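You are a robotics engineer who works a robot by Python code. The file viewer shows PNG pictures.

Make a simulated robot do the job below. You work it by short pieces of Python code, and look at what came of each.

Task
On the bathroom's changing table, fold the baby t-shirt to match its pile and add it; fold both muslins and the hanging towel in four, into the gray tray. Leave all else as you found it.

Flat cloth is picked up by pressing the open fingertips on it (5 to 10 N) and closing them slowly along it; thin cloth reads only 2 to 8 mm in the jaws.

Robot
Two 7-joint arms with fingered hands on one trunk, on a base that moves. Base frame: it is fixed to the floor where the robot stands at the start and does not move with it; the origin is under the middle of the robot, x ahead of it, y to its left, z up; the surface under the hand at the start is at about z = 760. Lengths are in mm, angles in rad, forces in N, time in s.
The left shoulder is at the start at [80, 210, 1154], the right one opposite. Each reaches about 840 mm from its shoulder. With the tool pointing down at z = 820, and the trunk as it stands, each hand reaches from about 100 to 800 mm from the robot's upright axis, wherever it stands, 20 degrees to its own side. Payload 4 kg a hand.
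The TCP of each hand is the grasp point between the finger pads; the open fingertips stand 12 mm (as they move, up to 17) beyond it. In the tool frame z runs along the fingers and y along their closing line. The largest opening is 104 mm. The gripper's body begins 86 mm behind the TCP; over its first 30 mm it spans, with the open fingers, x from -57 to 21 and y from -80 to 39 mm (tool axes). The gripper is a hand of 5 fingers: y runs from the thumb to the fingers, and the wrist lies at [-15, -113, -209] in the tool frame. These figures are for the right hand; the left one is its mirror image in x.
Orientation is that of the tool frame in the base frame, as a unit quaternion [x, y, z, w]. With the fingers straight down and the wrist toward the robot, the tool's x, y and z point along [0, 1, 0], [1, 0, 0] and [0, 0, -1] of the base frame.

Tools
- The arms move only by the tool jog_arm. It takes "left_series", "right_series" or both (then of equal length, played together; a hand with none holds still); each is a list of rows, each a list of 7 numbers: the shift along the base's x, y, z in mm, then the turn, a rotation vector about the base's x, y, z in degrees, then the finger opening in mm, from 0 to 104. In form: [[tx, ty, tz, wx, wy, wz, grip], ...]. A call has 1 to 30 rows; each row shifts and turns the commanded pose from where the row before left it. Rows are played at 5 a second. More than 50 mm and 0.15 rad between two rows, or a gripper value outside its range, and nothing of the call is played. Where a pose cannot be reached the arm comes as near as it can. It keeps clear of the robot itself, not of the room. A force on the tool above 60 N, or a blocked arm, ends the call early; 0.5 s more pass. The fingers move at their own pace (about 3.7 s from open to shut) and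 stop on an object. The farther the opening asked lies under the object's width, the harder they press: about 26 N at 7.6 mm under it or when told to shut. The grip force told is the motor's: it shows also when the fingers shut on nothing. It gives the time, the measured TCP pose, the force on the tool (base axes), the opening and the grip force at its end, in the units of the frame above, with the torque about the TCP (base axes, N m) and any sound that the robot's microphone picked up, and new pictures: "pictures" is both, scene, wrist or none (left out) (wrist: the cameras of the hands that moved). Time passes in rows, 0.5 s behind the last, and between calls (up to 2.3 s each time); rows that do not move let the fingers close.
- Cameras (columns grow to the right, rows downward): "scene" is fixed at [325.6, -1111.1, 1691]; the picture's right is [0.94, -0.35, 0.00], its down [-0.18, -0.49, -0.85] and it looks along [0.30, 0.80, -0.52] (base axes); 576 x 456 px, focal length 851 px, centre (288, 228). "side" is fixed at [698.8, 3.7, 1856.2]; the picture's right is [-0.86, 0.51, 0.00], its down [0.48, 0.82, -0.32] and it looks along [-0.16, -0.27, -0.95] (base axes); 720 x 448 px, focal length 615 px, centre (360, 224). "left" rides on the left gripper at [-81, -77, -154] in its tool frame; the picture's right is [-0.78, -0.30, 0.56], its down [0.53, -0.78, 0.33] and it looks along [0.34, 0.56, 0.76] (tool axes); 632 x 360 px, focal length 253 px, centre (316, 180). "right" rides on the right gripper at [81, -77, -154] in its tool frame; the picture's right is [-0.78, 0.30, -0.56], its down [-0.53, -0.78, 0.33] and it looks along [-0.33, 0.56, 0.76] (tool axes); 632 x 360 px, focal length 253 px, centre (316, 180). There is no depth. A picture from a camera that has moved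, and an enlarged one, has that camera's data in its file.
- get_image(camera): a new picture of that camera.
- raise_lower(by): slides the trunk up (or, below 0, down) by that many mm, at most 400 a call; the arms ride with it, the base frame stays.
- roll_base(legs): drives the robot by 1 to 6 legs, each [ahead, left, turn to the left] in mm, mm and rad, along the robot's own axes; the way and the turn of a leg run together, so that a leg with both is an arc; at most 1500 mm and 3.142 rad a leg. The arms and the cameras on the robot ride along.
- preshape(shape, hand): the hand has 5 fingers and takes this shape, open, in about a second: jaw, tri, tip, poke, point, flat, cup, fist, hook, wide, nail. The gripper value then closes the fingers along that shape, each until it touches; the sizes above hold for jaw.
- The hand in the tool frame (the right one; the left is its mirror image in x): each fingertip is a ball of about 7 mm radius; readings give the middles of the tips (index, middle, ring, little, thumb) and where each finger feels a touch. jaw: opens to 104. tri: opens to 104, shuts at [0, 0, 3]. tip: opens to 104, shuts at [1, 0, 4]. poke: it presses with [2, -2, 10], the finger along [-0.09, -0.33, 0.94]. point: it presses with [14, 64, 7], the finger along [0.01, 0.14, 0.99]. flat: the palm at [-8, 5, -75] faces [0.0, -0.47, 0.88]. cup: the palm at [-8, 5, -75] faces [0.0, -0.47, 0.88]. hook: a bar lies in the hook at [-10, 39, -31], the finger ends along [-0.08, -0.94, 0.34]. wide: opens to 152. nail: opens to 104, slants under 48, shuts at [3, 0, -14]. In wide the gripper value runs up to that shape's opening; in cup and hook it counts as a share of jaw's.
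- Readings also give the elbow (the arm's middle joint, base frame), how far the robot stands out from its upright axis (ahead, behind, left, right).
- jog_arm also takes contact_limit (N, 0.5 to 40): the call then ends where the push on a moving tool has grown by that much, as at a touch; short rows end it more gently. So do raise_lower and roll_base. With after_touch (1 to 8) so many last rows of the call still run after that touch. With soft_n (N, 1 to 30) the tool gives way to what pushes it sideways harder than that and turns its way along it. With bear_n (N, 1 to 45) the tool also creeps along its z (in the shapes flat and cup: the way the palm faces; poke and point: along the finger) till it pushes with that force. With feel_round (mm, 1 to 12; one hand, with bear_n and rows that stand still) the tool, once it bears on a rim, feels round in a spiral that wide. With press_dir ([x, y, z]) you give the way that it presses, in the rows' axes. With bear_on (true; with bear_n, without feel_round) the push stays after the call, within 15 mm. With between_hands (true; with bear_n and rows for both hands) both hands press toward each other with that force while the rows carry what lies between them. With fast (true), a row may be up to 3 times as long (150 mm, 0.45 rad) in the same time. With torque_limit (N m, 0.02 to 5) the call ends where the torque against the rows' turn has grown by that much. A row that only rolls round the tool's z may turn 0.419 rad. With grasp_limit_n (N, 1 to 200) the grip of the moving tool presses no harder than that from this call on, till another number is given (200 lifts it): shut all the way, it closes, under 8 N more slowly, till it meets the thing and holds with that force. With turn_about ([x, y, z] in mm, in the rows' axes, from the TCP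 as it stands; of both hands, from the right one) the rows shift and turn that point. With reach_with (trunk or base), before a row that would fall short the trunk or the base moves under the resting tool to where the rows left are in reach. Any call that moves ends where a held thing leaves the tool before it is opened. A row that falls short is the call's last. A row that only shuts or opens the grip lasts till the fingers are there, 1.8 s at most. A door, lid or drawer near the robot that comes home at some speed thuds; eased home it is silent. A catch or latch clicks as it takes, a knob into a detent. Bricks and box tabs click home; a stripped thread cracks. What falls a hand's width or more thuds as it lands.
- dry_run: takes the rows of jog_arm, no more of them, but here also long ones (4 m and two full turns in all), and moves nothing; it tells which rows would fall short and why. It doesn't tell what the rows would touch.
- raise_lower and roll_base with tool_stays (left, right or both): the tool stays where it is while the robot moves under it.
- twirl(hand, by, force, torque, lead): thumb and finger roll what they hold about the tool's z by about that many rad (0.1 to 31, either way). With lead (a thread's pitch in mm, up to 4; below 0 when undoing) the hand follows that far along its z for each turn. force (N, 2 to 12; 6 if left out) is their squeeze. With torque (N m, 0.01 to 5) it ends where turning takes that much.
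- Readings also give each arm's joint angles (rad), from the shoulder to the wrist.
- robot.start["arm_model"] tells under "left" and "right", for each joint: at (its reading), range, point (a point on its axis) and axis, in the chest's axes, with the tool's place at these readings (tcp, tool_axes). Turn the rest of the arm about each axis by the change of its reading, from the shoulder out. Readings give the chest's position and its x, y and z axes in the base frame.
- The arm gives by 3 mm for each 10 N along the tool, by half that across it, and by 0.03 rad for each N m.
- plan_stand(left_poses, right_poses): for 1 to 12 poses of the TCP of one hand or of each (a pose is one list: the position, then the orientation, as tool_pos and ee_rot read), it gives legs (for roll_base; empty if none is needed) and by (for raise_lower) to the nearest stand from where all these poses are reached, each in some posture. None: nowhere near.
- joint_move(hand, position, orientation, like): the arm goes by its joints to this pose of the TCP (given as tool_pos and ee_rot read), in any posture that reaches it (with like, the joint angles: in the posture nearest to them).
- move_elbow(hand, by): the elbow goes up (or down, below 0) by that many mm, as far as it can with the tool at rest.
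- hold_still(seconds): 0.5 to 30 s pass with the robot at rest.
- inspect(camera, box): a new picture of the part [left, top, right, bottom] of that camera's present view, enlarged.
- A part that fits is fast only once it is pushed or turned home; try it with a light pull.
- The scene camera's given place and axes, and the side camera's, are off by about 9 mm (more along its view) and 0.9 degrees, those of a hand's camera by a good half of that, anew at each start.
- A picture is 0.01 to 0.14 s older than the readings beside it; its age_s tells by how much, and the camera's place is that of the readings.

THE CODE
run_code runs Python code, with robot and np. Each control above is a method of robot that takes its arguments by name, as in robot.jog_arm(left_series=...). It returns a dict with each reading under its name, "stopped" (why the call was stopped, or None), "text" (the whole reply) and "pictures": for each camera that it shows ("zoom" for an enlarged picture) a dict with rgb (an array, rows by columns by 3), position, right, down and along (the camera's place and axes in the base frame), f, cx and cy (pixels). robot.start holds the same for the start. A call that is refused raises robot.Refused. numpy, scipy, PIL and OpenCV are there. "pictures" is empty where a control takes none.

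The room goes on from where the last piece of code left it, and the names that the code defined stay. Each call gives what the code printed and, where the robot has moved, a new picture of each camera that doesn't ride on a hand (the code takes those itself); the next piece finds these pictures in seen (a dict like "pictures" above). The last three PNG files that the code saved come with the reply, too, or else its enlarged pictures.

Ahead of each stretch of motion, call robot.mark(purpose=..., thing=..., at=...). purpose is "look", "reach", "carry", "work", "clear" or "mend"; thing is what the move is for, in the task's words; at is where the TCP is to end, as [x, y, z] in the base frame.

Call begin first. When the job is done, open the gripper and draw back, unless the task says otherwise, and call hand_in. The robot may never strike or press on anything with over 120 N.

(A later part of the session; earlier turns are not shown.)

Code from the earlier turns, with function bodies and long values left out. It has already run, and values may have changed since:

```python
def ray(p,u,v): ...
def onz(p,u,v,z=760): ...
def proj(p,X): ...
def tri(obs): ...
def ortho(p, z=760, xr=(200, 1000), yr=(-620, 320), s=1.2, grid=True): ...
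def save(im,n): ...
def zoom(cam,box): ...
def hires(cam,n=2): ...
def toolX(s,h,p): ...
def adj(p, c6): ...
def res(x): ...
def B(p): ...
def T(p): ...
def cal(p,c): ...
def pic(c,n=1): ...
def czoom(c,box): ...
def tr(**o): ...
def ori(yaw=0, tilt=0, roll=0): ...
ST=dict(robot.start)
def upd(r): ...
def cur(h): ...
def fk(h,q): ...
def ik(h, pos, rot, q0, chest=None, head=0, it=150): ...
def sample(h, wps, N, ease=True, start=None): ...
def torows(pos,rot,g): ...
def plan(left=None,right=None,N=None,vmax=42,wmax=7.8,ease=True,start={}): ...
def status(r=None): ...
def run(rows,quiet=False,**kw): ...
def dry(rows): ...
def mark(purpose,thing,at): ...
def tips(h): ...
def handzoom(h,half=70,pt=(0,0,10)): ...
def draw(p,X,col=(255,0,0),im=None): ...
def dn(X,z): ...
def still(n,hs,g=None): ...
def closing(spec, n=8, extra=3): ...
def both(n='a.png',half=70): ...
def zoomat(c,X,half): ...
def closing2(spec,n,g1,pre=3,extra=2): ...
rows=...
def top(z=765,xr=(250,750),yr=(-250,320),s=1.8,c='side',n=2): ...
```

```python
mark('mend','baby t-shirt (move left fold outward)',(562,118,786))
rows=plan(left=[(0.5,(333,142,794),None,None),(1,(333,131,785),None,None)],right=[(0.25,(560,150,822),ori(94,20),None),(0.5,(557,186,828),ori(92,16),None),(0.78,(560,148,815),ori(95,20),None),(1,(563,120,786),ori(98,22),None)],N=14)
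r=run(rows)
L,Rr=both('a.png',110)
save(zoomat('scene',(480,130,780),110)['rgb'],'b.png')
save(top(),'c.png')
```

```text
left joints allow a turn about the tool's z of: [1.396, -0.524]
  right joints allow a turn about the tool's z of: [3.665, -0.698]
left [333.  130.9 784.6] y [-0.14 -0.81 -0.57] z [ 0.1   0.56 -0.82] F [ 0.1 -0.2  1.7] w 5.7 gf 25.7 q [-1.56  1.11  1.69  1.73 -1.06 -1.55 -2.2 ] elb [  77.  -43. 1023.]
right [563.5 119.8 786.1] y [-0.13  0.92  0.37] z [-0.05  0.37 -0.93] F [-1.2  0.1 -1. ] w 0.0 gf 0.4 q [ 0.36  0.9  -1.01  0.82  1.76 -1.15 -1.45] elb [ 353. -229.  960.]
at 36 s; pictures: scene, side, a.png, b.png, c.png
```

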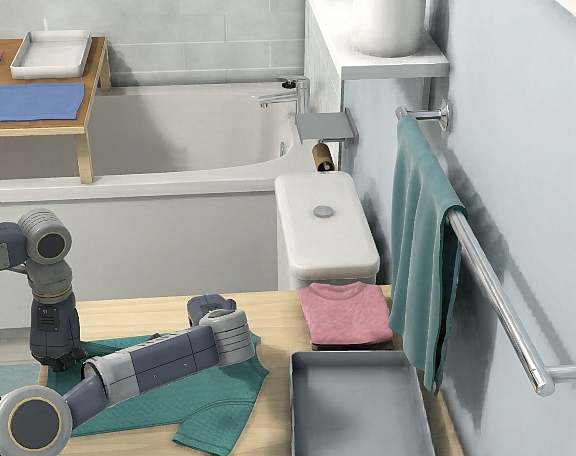

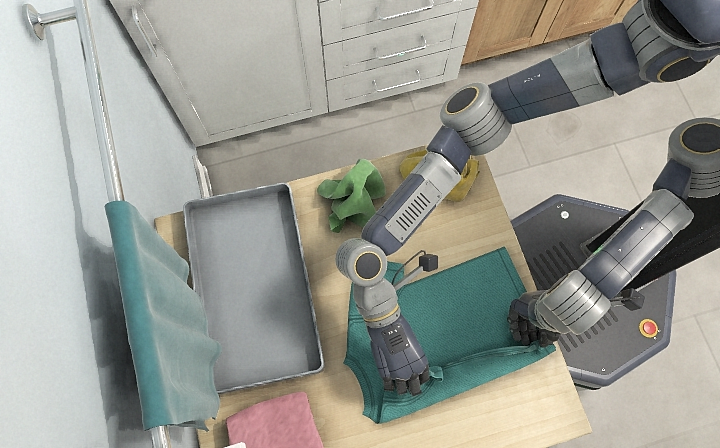

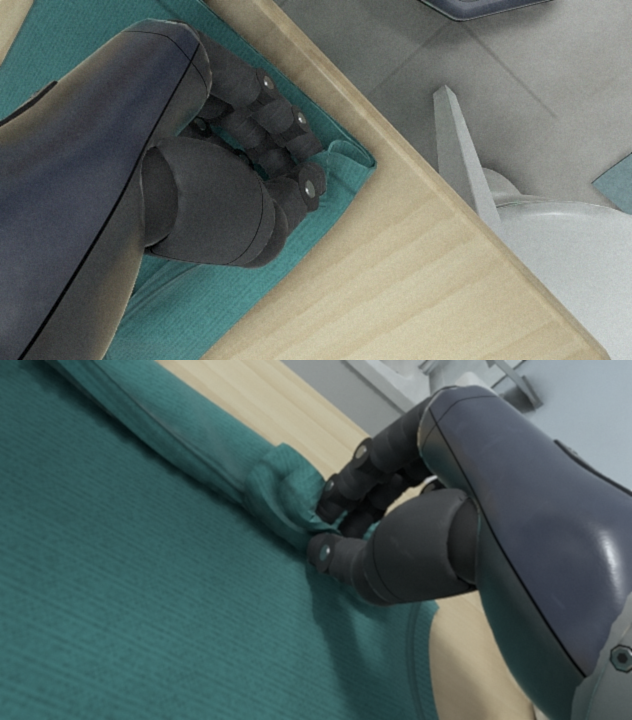

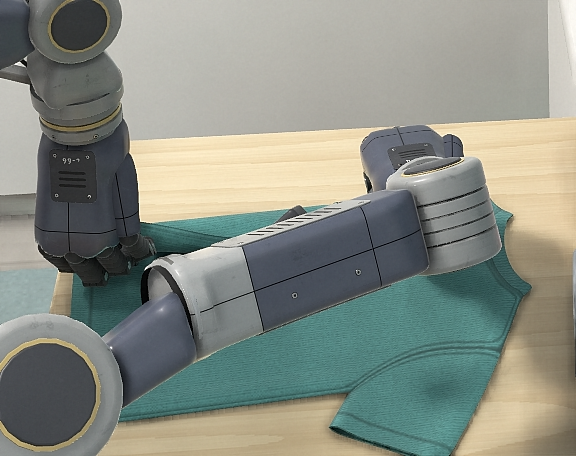

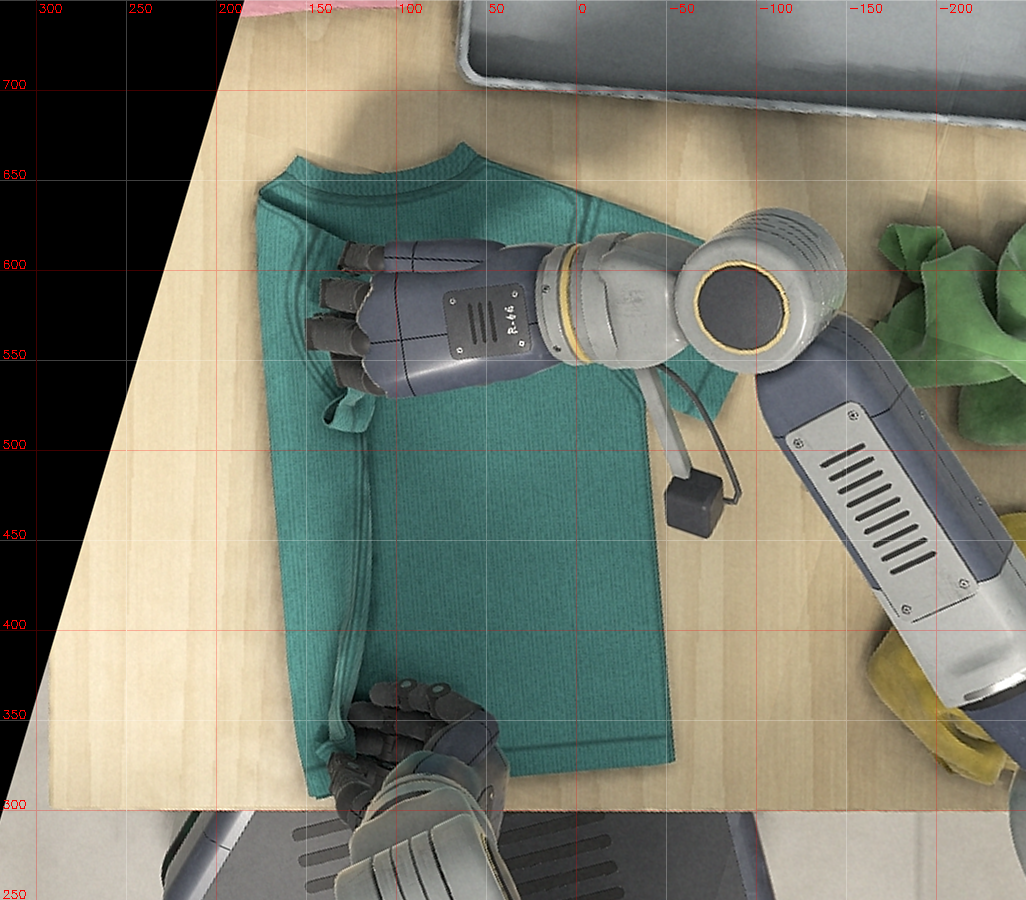

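```python
mark('clear','baby t-shirt (let go of left side)',(565,20,835))
rows=plan(left=[(0.3,(333,122,787),ori(-97,-26),20),(0.55,(333,100,783),ori(-92,-14),22),(0.8,(334,66,783),ori(-90,-8),24),(1,(335,40,825),ori(-90,-4),28)],
          right=[(0.3,(563,112,786),ori(96,14),20),(0.55,(562,80,783),ori(92,2),22),(0.8,(562,30,783),ori(90,0),24),(1,(565,-5,830),ori(90,0),28)],N=18)
r=run(rows)
save(np.hstack([ortho(pic('right',2),765,(280,700),(-50,230),2),ortho(pic('left',2),765,(280,700),(-50,230),2)]),'a.png')
save(zoomat('scene',(480,130,780),110)['rgb'],'b.png')
save(top(),'c.png')
```

```text
left joints allow a turn about the tool's z of: [1.222, -0.175]
  right joints allow a turn about the tool's z of: [2.443, -1.92]
left [334.9  40.3 824.6] y [-0.   -1.   -0.08] z [-0.    0.08 -1.  ] F [-0.7 -0.5 -0.2] w 26.2 gf 0.1 q [-1.42  1.35  1.81  1.77 -0.85 -1.74 -2.22] elb [ 123.  -55. 1092.]
right [564.3  -4.6 830.2] y [-0.    1.    0.01] z [-0.    0.01 -1.  ] F [-0.1 -0.8 -0.2] w 27.9 gf 0.0 q [ 0.68  1.03 -1.2   1.22  1.46 -1.3  -0.97] elb [ 349. -309.  994.]
at 41 s; pictures: scene, side, a.png, b.png, c.png
```

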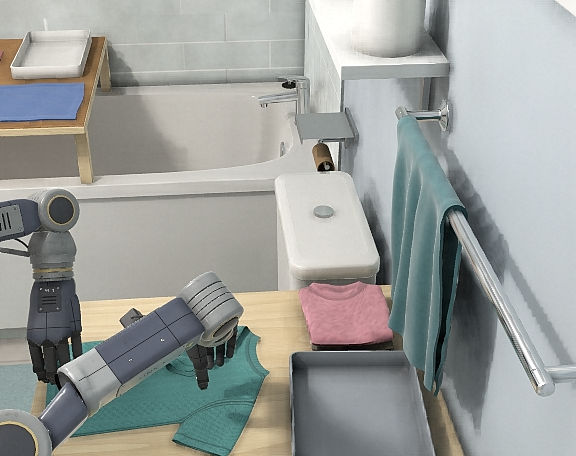

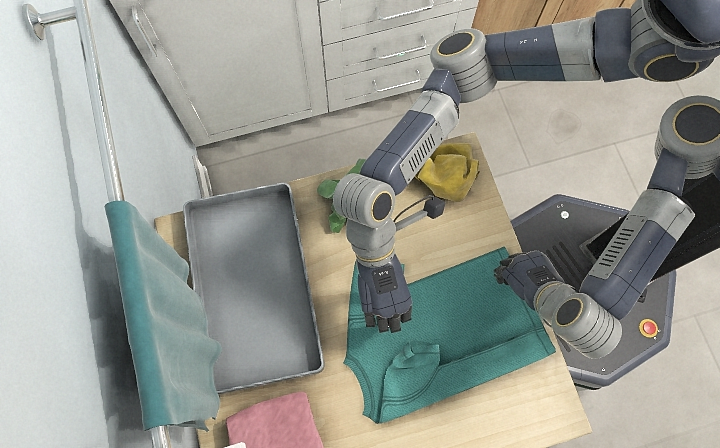

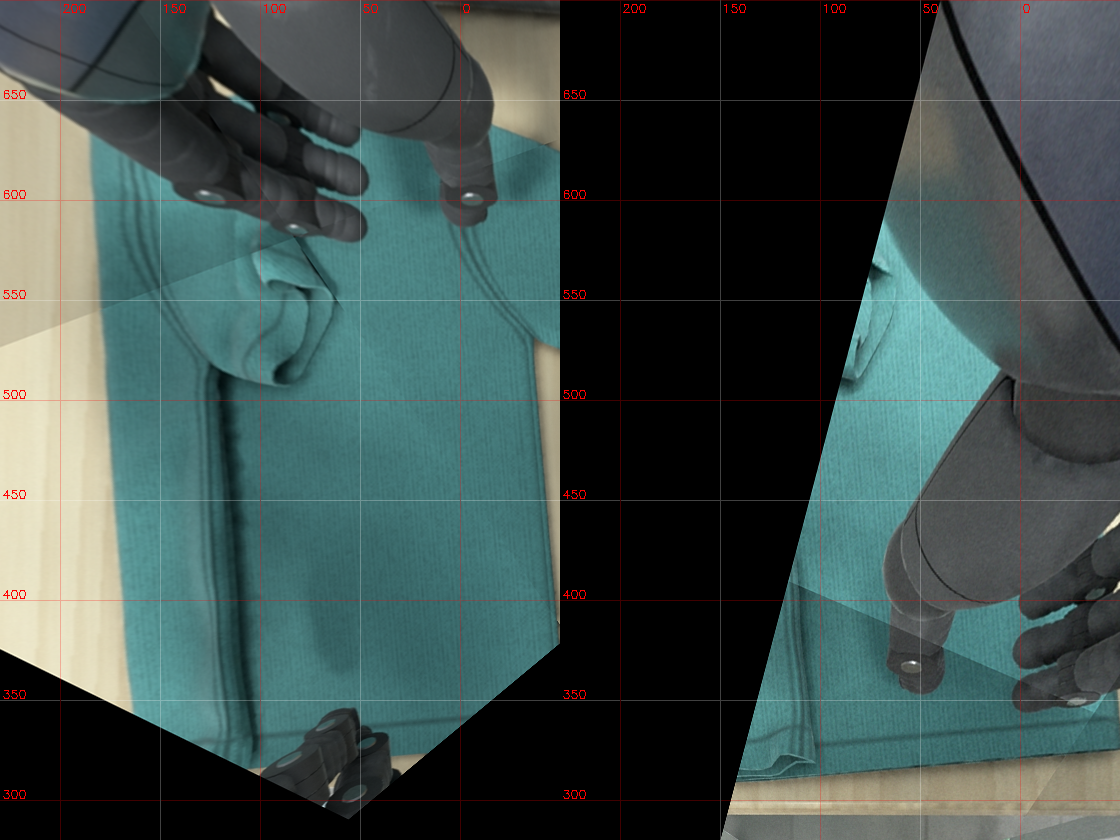

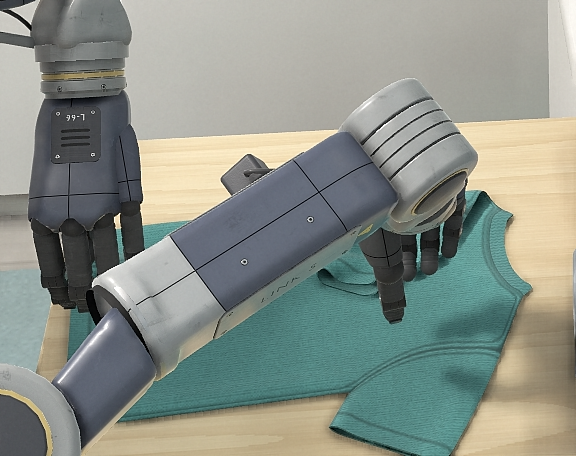

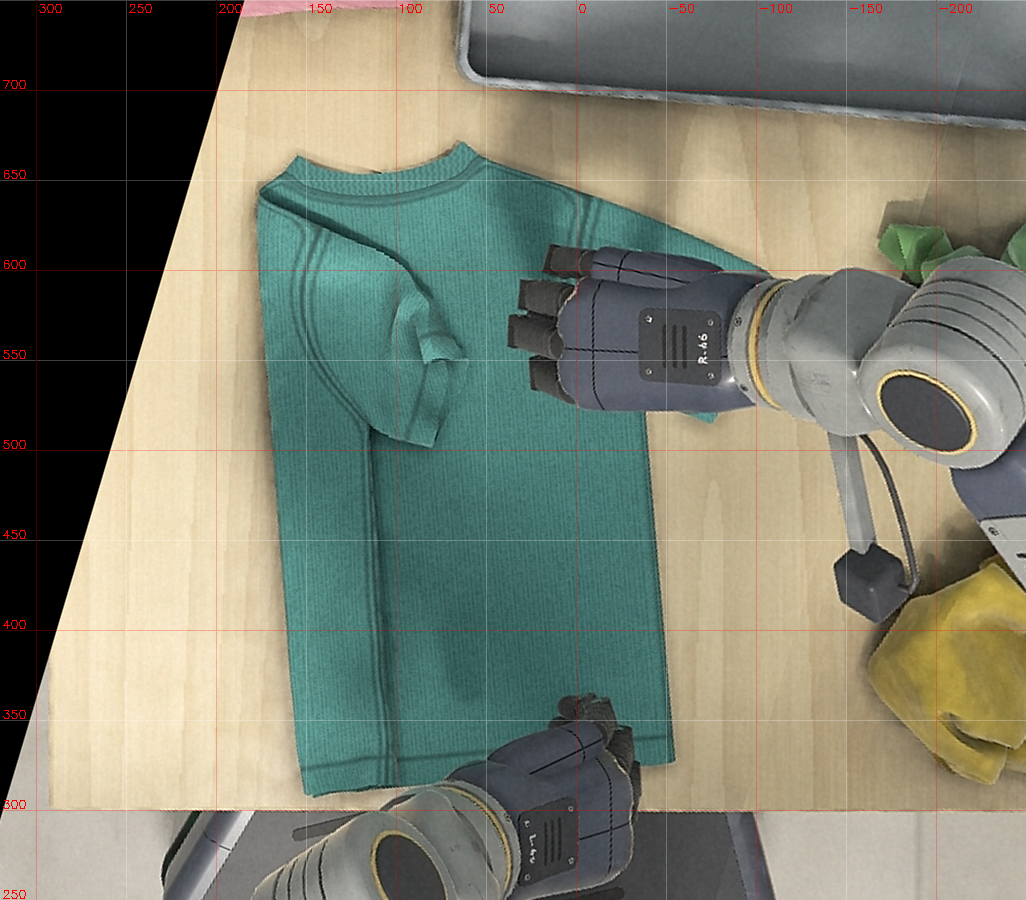

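```python
rows=plan(left=[(0.7,(348,-22,800),ori(-115,0),29),(1,(349,-28,786),ori(-120,1),29)],right=[(0.7,(577,-74,803),ori(104,0),32),(1,(579.5,-82,786),ori(108,1),32)],N=7)
dry(rows)
mark('reach','baby t-shirt (right sleeve and hem corner)',(579.5,-82,773))
r=run(rows)
def aimview(hs=('left','right'),z=762,half=60,n='a.png'):
    ims=[]
    for h in hs:
        p=handzoom(h,half);ims.append(draw(p,dn(tips(h),z),(255,255,0)))
    save(np.vstack(ims),n)
aimview();print(tips('left').round(1),tips('right').round(1))
```

```text
7 rows: every row is in reach
left fingertips at the last pose, as now bent (base frame): [[313.0, -121.0, 782.0], [325.0, -133.0, 782.0], [338.0, -144.0, 787.0], [347.0, -156.0, 799.0], [347.0, -95.0, 782.0]]
right fingertips at the last pose, as now bent (base frame): [[536.0, -196.0, 782.0], [553.0, -195.0, 782.0], [570.0, -194.0, 785.0], [585.0, -191.0, 798.0], [545.0, -239.0, 782.0]]
  left joints allow a turn about the tool's z of: [1.047, -0.698]
  right joints allow a turn about the tool's z of: [3.142, -1.396]
left [349.  -28.2 786.2] y [-0.5  -0.87  0.02] z [-0.01 -0.02 -1.  ] F [-1.   0.2  1.3] w 27.2 gf 0.1 q [-1.32  1.26  1.77  1.32 -0.86 -1.81 -2.41] elb [ 146.  -40. 1066.]
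right [579.9 -81.7 785.7] y [-0.31  0.95  0.02] z [-0.    0.02 -1.  ] F [-0.6 -1.   1. ] w 31.4 gf 0.1 q [ 0.68  1.05 -1.18  0.9   1.6  -1.49 -1.56] elb [ 352. -311.  999.]
[[333.8 -43.2 783.1]
 [348.  -52.1 782.3]
 [362.6 -60.8 786.5]
 [374.7 -70.  798.4]
 [359.9  -8.9 782.8]] [[ 567.3  -61.5  782.1]
 [ 584.4  -56.6  781.8]
 [ 599.3  -51.5  785. ]
 [ 612.6  -44.9  798.1]
 [ 587.4 -103.2  782.2]]
at 43 s; pictures: scene, side, a.png
```

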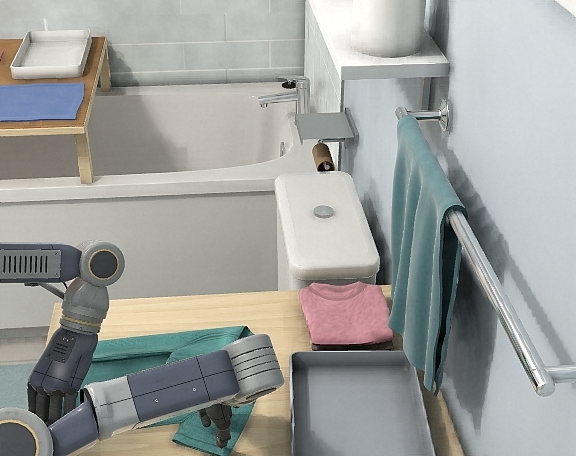

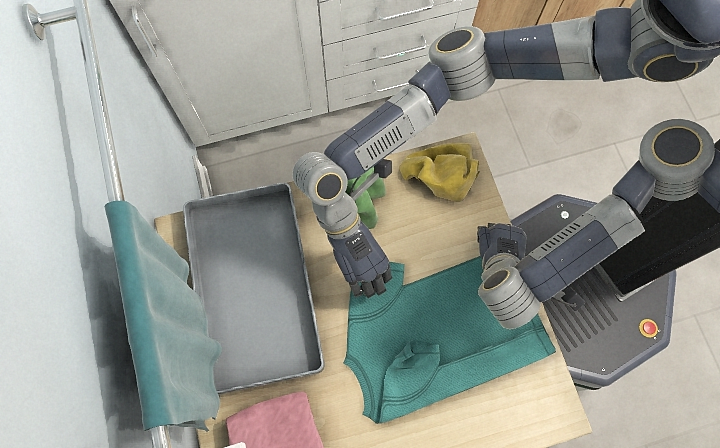

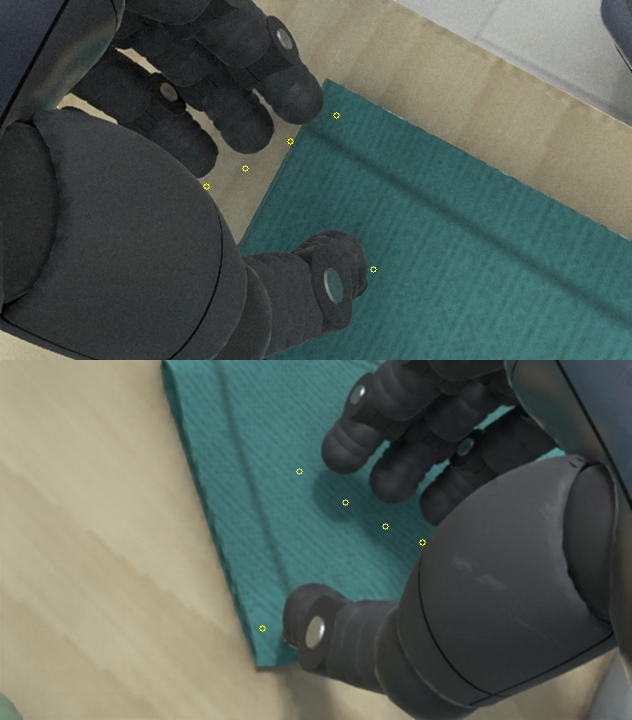

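```python
run(plan(left=[(1,(349.5,-25,776),None,None)],right=[(1,(579.5,-82,776),None,None)],N=2),quiet=True)
mark('work','baby t-shirt (pinch right side)',(576,-70,773))
r=run(closing2({'left':-12,'right':11},6,9),bear_n=7,grasp_limit_n=12)
print(ST['left_fingertips'],ST['right_fingertips'])
L,Rr=both('a.png',40)
```

```text
left_mean force: [-2.38, -0.71, 8.27]
  right_mean force: [0.04, -0.83, 6.62]
  left joints allow a turn about the tool's z of: [1.047, -1.047]
  right joints allow a turn about the tool's z of: [3.316, -1.047]
left [354.9 -16.2 771.6] y [-0.5  -0.87  0.03] z [-0.01 -0.02 -1.  ] F [-2.1 -1.4  9.9] w 10.6 gf 8.6 q [-1.27  1.22  1.77  1.28 -0.84 -1.81 -2.43] elb [ 157.  -30. 1055.]
right [576.3 -71.4 771.1] y [-0.31  0.95  0.02] z [ 0.    0.02 -1.  ] F [ 0.1 -0.7  7.1] w 12.0 gf 11.4 q [ 0.66  1.02 -1.18  0.88  1.58 -1.46 -1.57] elb [ 350. -303.  991.]
[[-6.5, 11.4, 2.8], [10.8, 10.3, 3.1], [28.6, 7.5, -0.3], [44.0, 10.1, -12.2], [-1.2, -2.6, -0.3]] [[6.4, 9.6, 3.1], [-11.5, 10.1, 2.1], [-28.1, 9.8, 0.7], [-42.1, 10.3, -11.6], [0.5, -3.8, -0.4]]
at 47 s; pictures: scene, side, a.png
```

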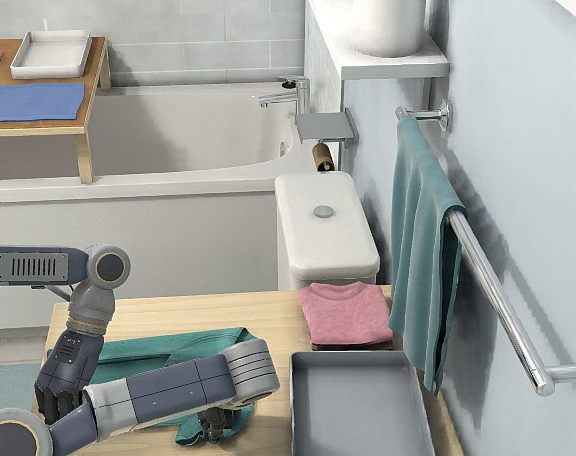

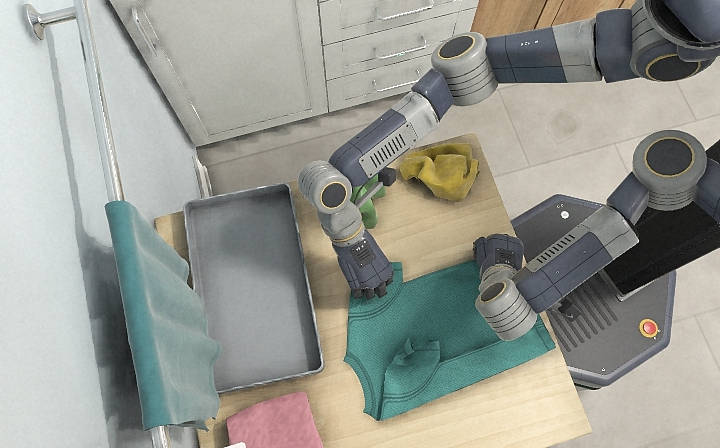

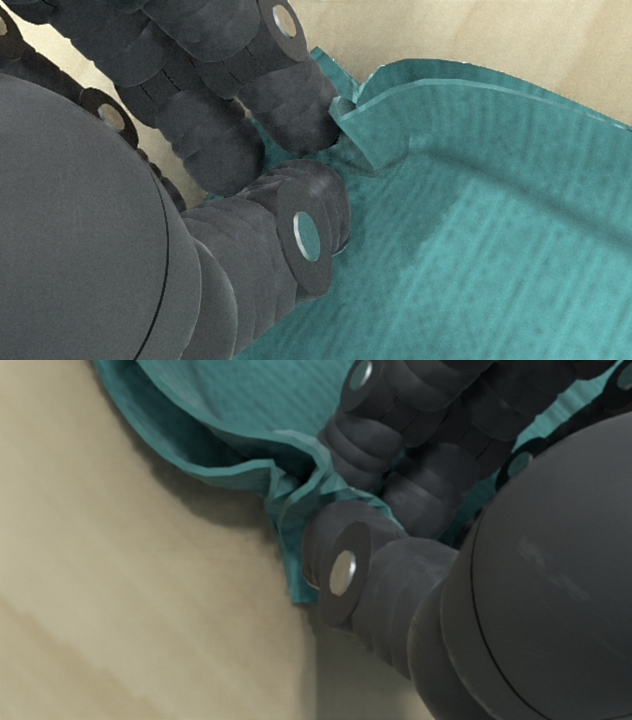

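```python
save(zoomat('right',cur('left')[0],30)['rgb'],'a.png');save(handzoom('left',30)['rgb'],'b.png');save(zoomat('scene',cur('left')[0],38)['rgb'],'c.png')
```

```text
at 47 s; pictures: a.png, b.png, c.png
```

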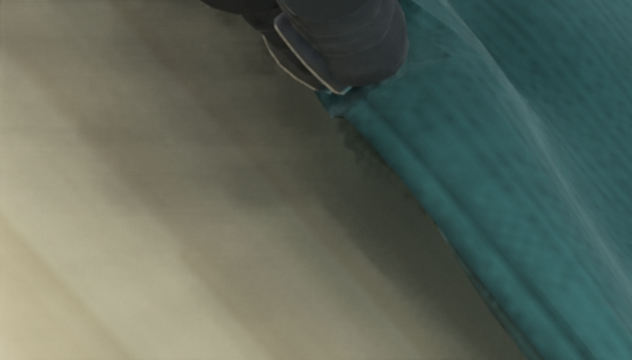

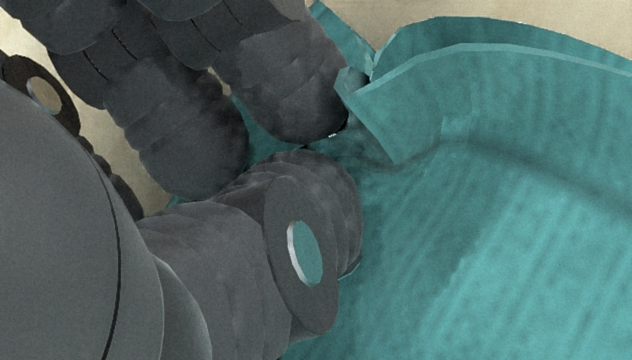

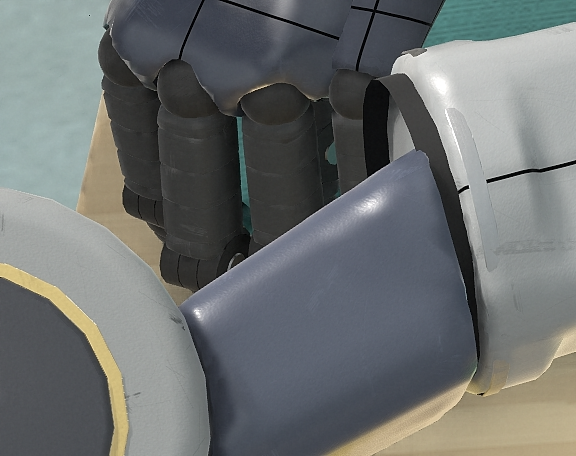

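```python
mark('mend','baby t-shirt (regrip right hem corner)',(353,-20,790))
r=run(plan(left=[(0.4,(355,-17,785),None,12),(1,(353,-20,790),None,42)],right=[(1,None,None,5)],N=7))
print(ST['left_fingertips'],ST['right_fingertips']);print(tips('left').round(1))
aimview(half=55)
```

```text
left joints allow a turn about the tool's z of: [0.873, -0.873]
  right joints allow a turn about the tool's z of: [3.316, -1.047]
left [353.6 -19.  787.1] y [-0.5  -0.87  0.02] z [-0.01 -0.02 -1.  ] F [-1.6  0.   1.2] w 39.3 gf 0.1 q [-1.29  1.24  1.74  1.31 -0.85 -1.83 -2.42] elb [ 152.  -35. 1061.]
right [576.5 -70.9 772. ] y [-0.31  0.95  0.02] z [ 0.    0.02 -1.  ] F [-0.9  1.   9.8] w 6.4 gf 4.1 q [ 0.66  1.02 -1.18  0.88  1.58 -1.46 -1.57] elb [ 351. -304.  991.]
[[-5.4, 28.8, 4.1], [10.8, 27.5, 4.0], [28.9, 29.1, -0.1], [42.9, 29.8, -12.2], [1.3, -29.2, 2.7]] [[5.3, 8.7, 4.3], [-10.6, 8.9, 3.0], [-27.7, 5.1, 1.0], [-42.1, 7.0, -12.8], [0.9, -6.1, 1.1]]
[[334.5 -41.3 783.6]
 [349.2 -48.3 783.7]
 [364.1 -58.6 787.9]
 [375.9 -66.  800.1]
 [369.4   5.6 783.8]]
at 49 s; pictures: scene, side, a.png
```

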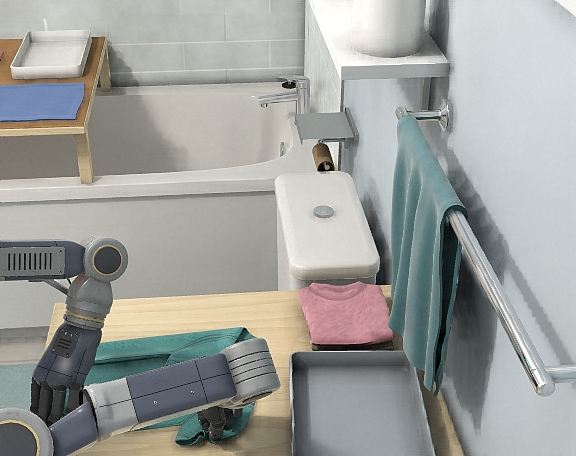

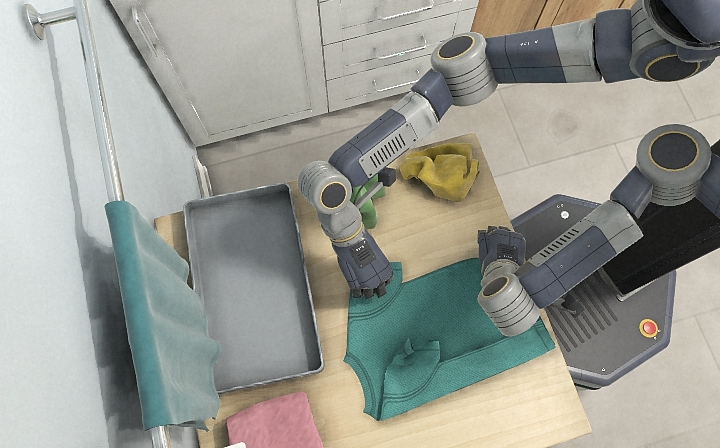

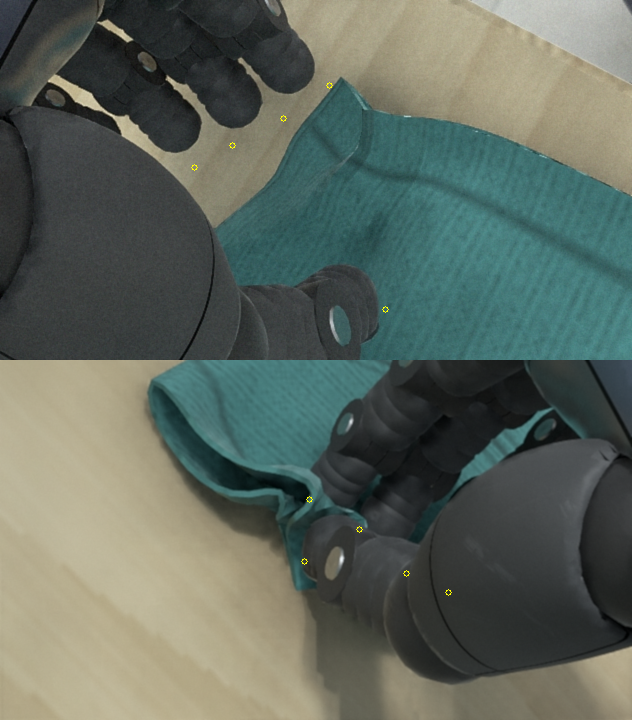

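```python
run(plan(left=[(1,(353,-13,776),ori(-118,1),36)],N=3),quiet=True)
r=run(closing2({'left':-8},5,17,extra=1),bear_n=8)
print(ST['left_fingertips'])
save(handzoom('left',35)['rgb'],'a.png')
```

```text
left joints allow a turn about the tool's z of: [1.047, -1.047]
left [355.5  -7.5 771.1] y [-0.47 -0.88  0.03] z [-0.01 -0.02 -1.  ] F [-2.8 -2.9  9.6] w 15.3 gf 5.7 q [-1.26  1.21  1.76  1.31 -0.82 -1.82 -2.42] elb [ 157.  -28. 1051.]
right [576.4 -70.9 772.4] y [-0.31  0.95  0.02] z [ 0.    0.02 -1.  ] F [-0.2  1.   9.9] w 4.5 gf 0.7 q [ 0.66  1.02 -1.18  0.88  1.58 -1.46 -1.57] elb [ 351. -303.  992.]
[[-5.9, 9.5, 2.0], [11.3, 12.8, 3.1], [27.8, 10.9, 0.5], [42.2, 13.4, -12.1], [-2.0, -5.0, -0.4]]
at 53 s; pictures: scene, side, a.png
```

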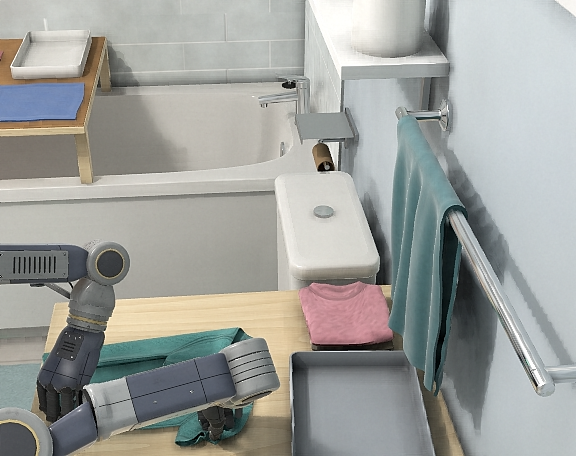

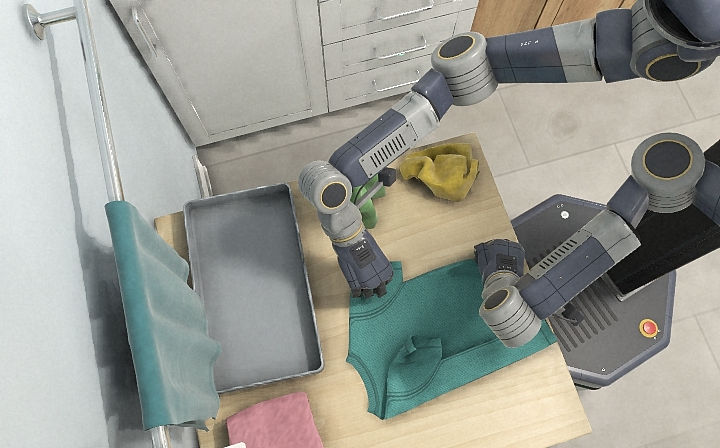

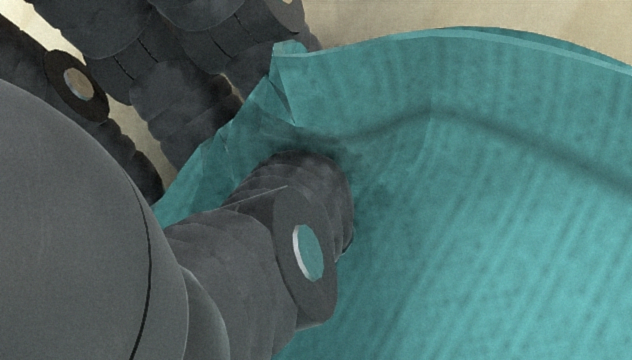

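```python
run({'left':[[0,0,0,0,0,0,g] for g in (11,6,2,2)],'right':[[0,0,0,0,0,0,2]]*4},quiet=True)
mark('work','baby t-shirt (fold right side in)',(578,-50,825))
r=run(plan(left=[(0.4,(355,-7,780),None,None),(1,(352,-2,795),ori(-112,6),None)],right=[(0.4,(576,-70,790),None,None),(1,(575,-52,826),ori(104,-8),None)],N=6))
print(ST['left_fingertips'],ST['right_fingertips'])
L,Rr=both('a.png',80)
save(zoomat('scene',(480,100,780),110)['rgb'],'b.png')
save(top(763),'c.png')
```

```text
left joints allow a turn about the tool's z of: [0.873, -1.047]
  right joints allow a turn about the tool's z of: [2.793, -1.571]
left [352.8  -0.9 791.3] y [-0.37 -0.92  0.09] z [-0.04 -0.09 -1.  ] F [-1.1 -0.5 -0.3] w 7.1 gf 12.1 q [-1.26  1.24  1.79  1.4  -0.78 -1.87 -2.4 ] elb [ 162.  -29. 1061.]
right [574.5 -52.4 821.4] y [-0.24  0.96 -0.15] z [ 0.03 -0.14 -0.99] F [-1.1 -0.2  0.1] w 2.2 gf 11.9 q [ 0.63  1.11 -1.21  1.08  1.47 -1.48 -1.25] elb [ 366. -304. 1014.]
[[-6.1, 9.5, 4.1], [10.5, 8.3, 1.9], [28.2, 4.9, 0.8], [42.2, 7.2, -11.6], [-0.2, -4.9, 1.6]] [[5.3, 8.7, 4.3], [-11.1, 5.7, 2.8], [-27.8, 3.0, 1.0], [-42.3, 4.8, -12.3], [1.1, -3.7, 2.1]]
at 56 s; pictures: scene, side, a.png, b.png, c.png
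```

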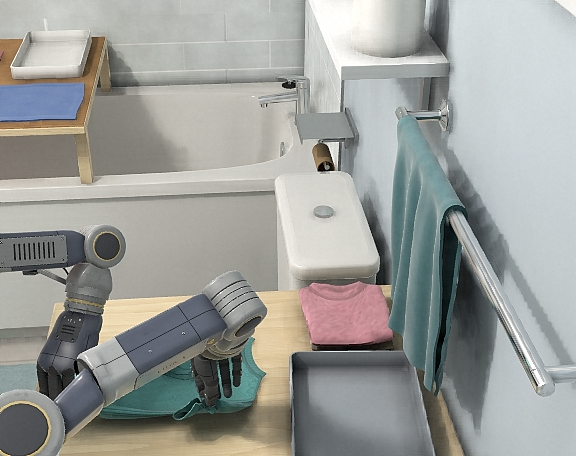

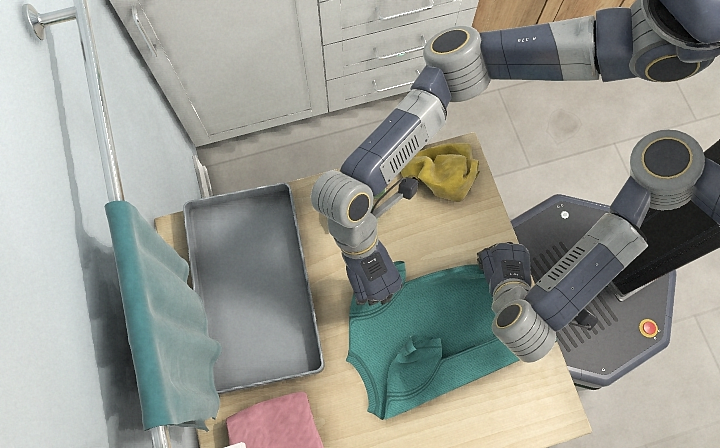

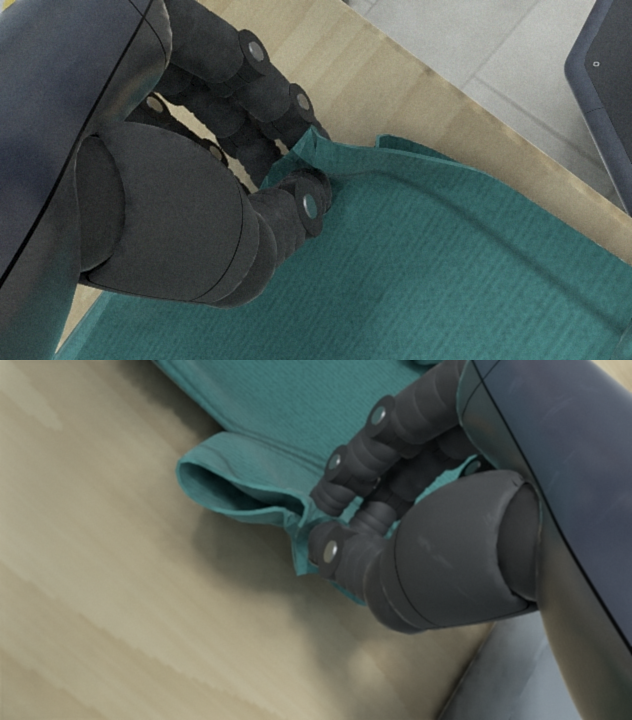

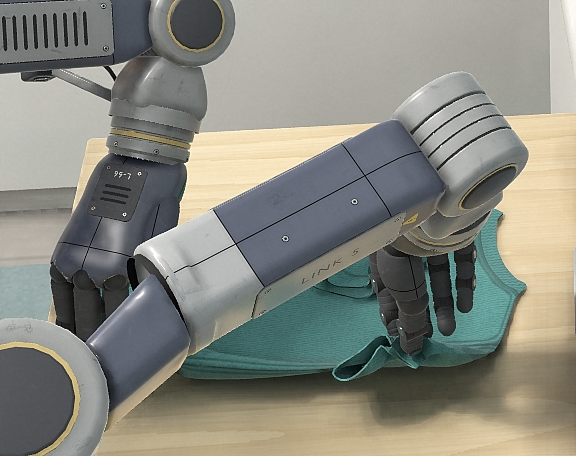

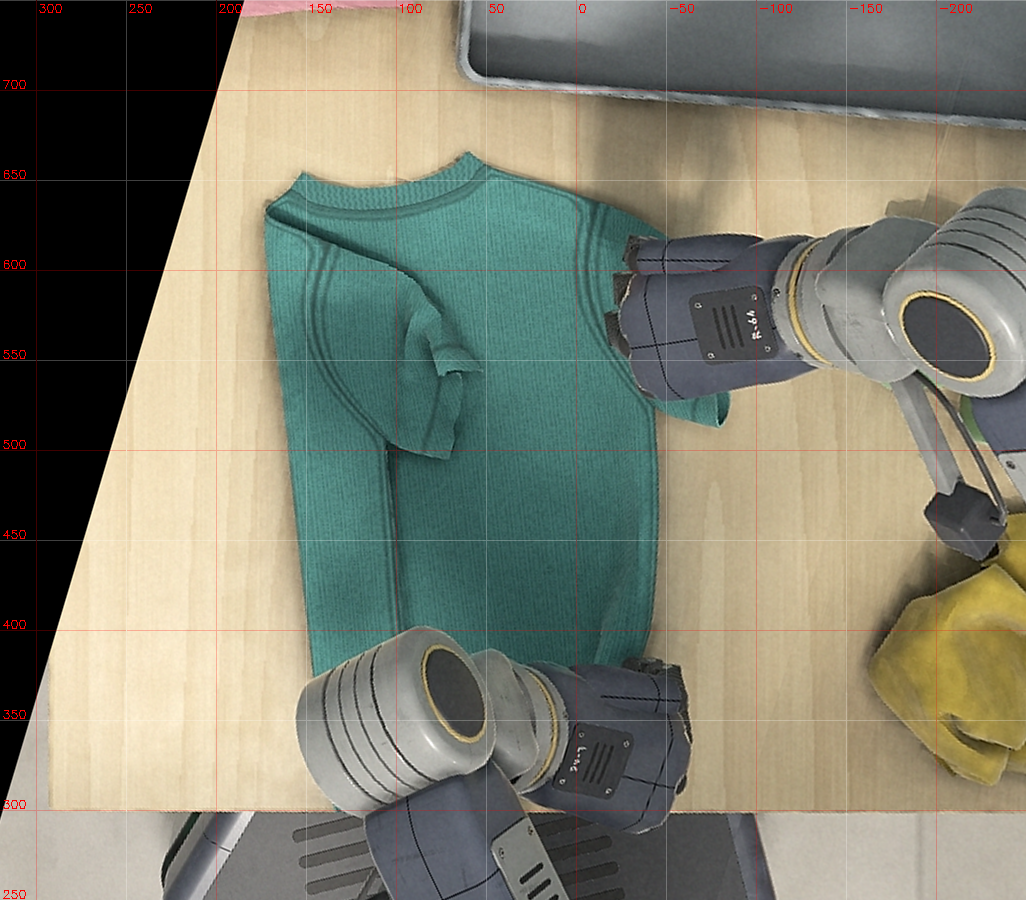

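```python
rows=plan(left=[(0.5,(346,6,800),ori(-98,15),None),(1,(338,20,786),ori(-84,24),None)],
          right=[(0.42,(574,10,850),ori(98,-18),None),(0.75,(570,62,828),ori(92,-25),None),(1,(566,92,793),ori(88,-30),None)],N=14)
dry(rows)
mark('work','baby t-shirt (fold right side in)',(566,100,790))
r=run(rows)
L,Rr=both('a.png',110)
save(zoomat('scene',(480,100,780),110)['rgb'],'b.png')
save(top(765),'c.png')
```

```text
14 rows: every row is in reach
left fingertips at the last pose, as now bent (base frame): [[325.0, -69.0, 786.0], [342.0, -70.0, 787.0], [360.0, -69.0, 787.0], [374.0, -67.0, 800.0], [333.0, -56.0, 783.0]]
right fingertips at the last pose, as now bent (base frame): [[568.0, -38.0, 785.0], [583.0, -44.0, 787.0], [599.0, -50.0, 790.0], [616.0, -47.0, 801.0], [570.0, -49.0, 793.0]]
  left joints allow a turn about the tool's z of: [0.698, -1.047]
  right joints allow a turn about the tool's z of: [2.094, -0.349]
left [337.9  20.6 785.8] y [ 0.09 -0.91  0.41] z [ 0.04 -0.41 -0.91] F [-0.9  0.6  0. ] w 7.1 gf 11.8 q [-1.16  1.24  2.14  1.65 -0.47 -1.92 -2.47] elb [ 188.  -16. 1068.]
right [566.3  92.3 792.3] y [ 0.03  0.87 -0.5 ] z [-0.02 -0.5  -0.87] F [-1.3 -0.7  0.1] w 2.2 gf 12.3 q [ 0.04  1.24 -1.34  0.73  1.26 -1.37 -0.64] elb [ 408. -149. 1054.]
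at 60 s; pictures: scene, side, a.png, b.png, c.png
```

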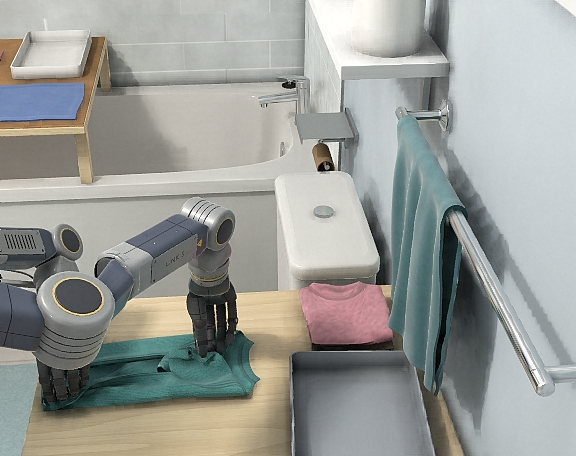

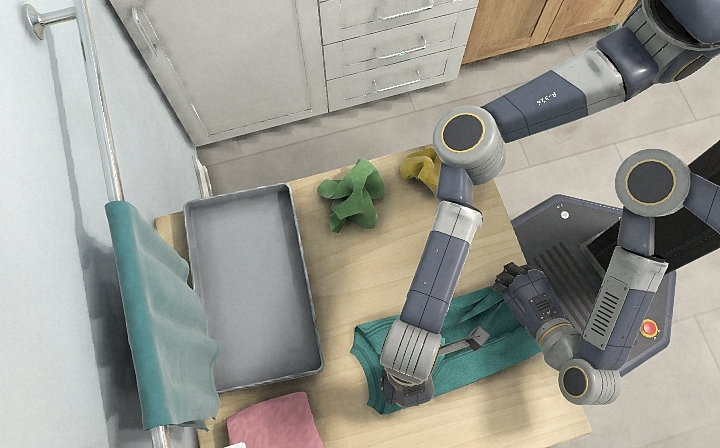

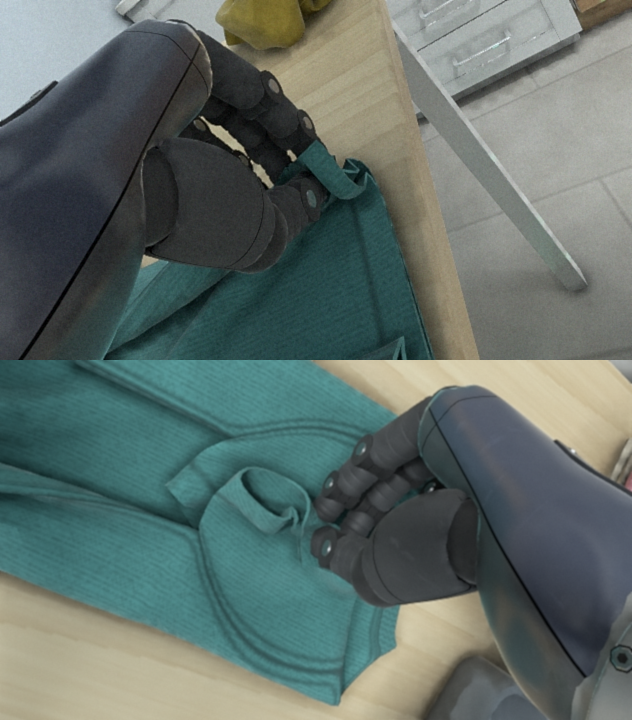

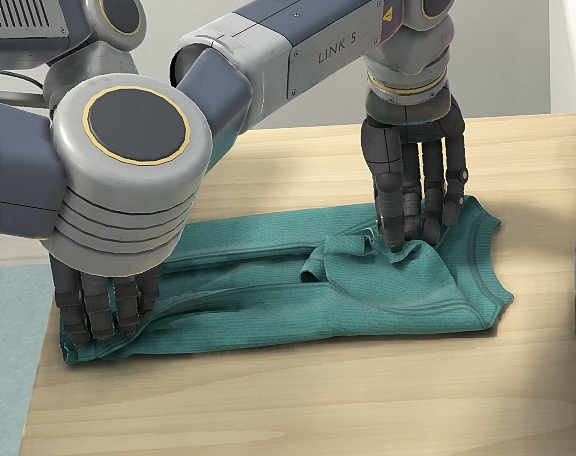

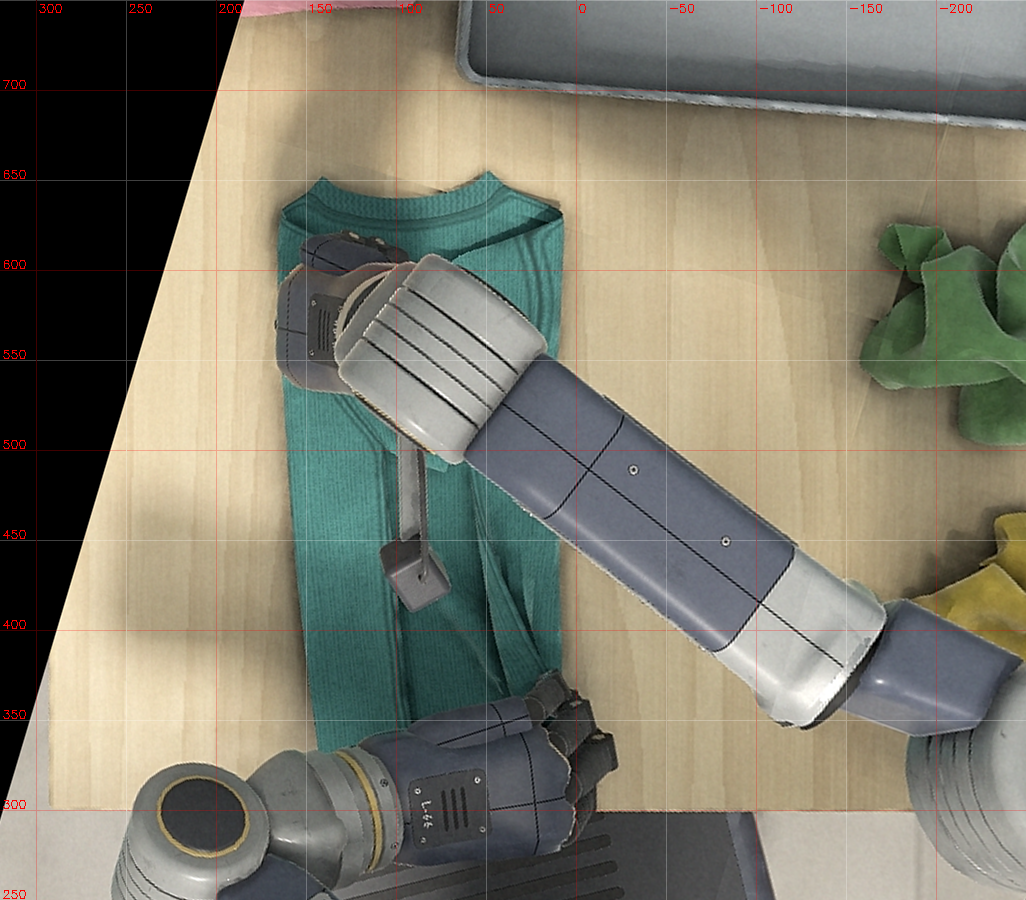

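```python
A=zoomat('scene',(480,60,770),110)
save(np.hstack([ortho(A,764,(270,680),(-60,200),2),ortho(pic('left',2),764,(270,680),(-60,200),2)]),'a.png')
save(zoomat('scene',(350,10,775),38)['rgb'],'b.png')
save(handzoom('left',50)['rgb'],'c.png')
```

```text
at 60 s; pictures: a.png, b.png, c.png
```

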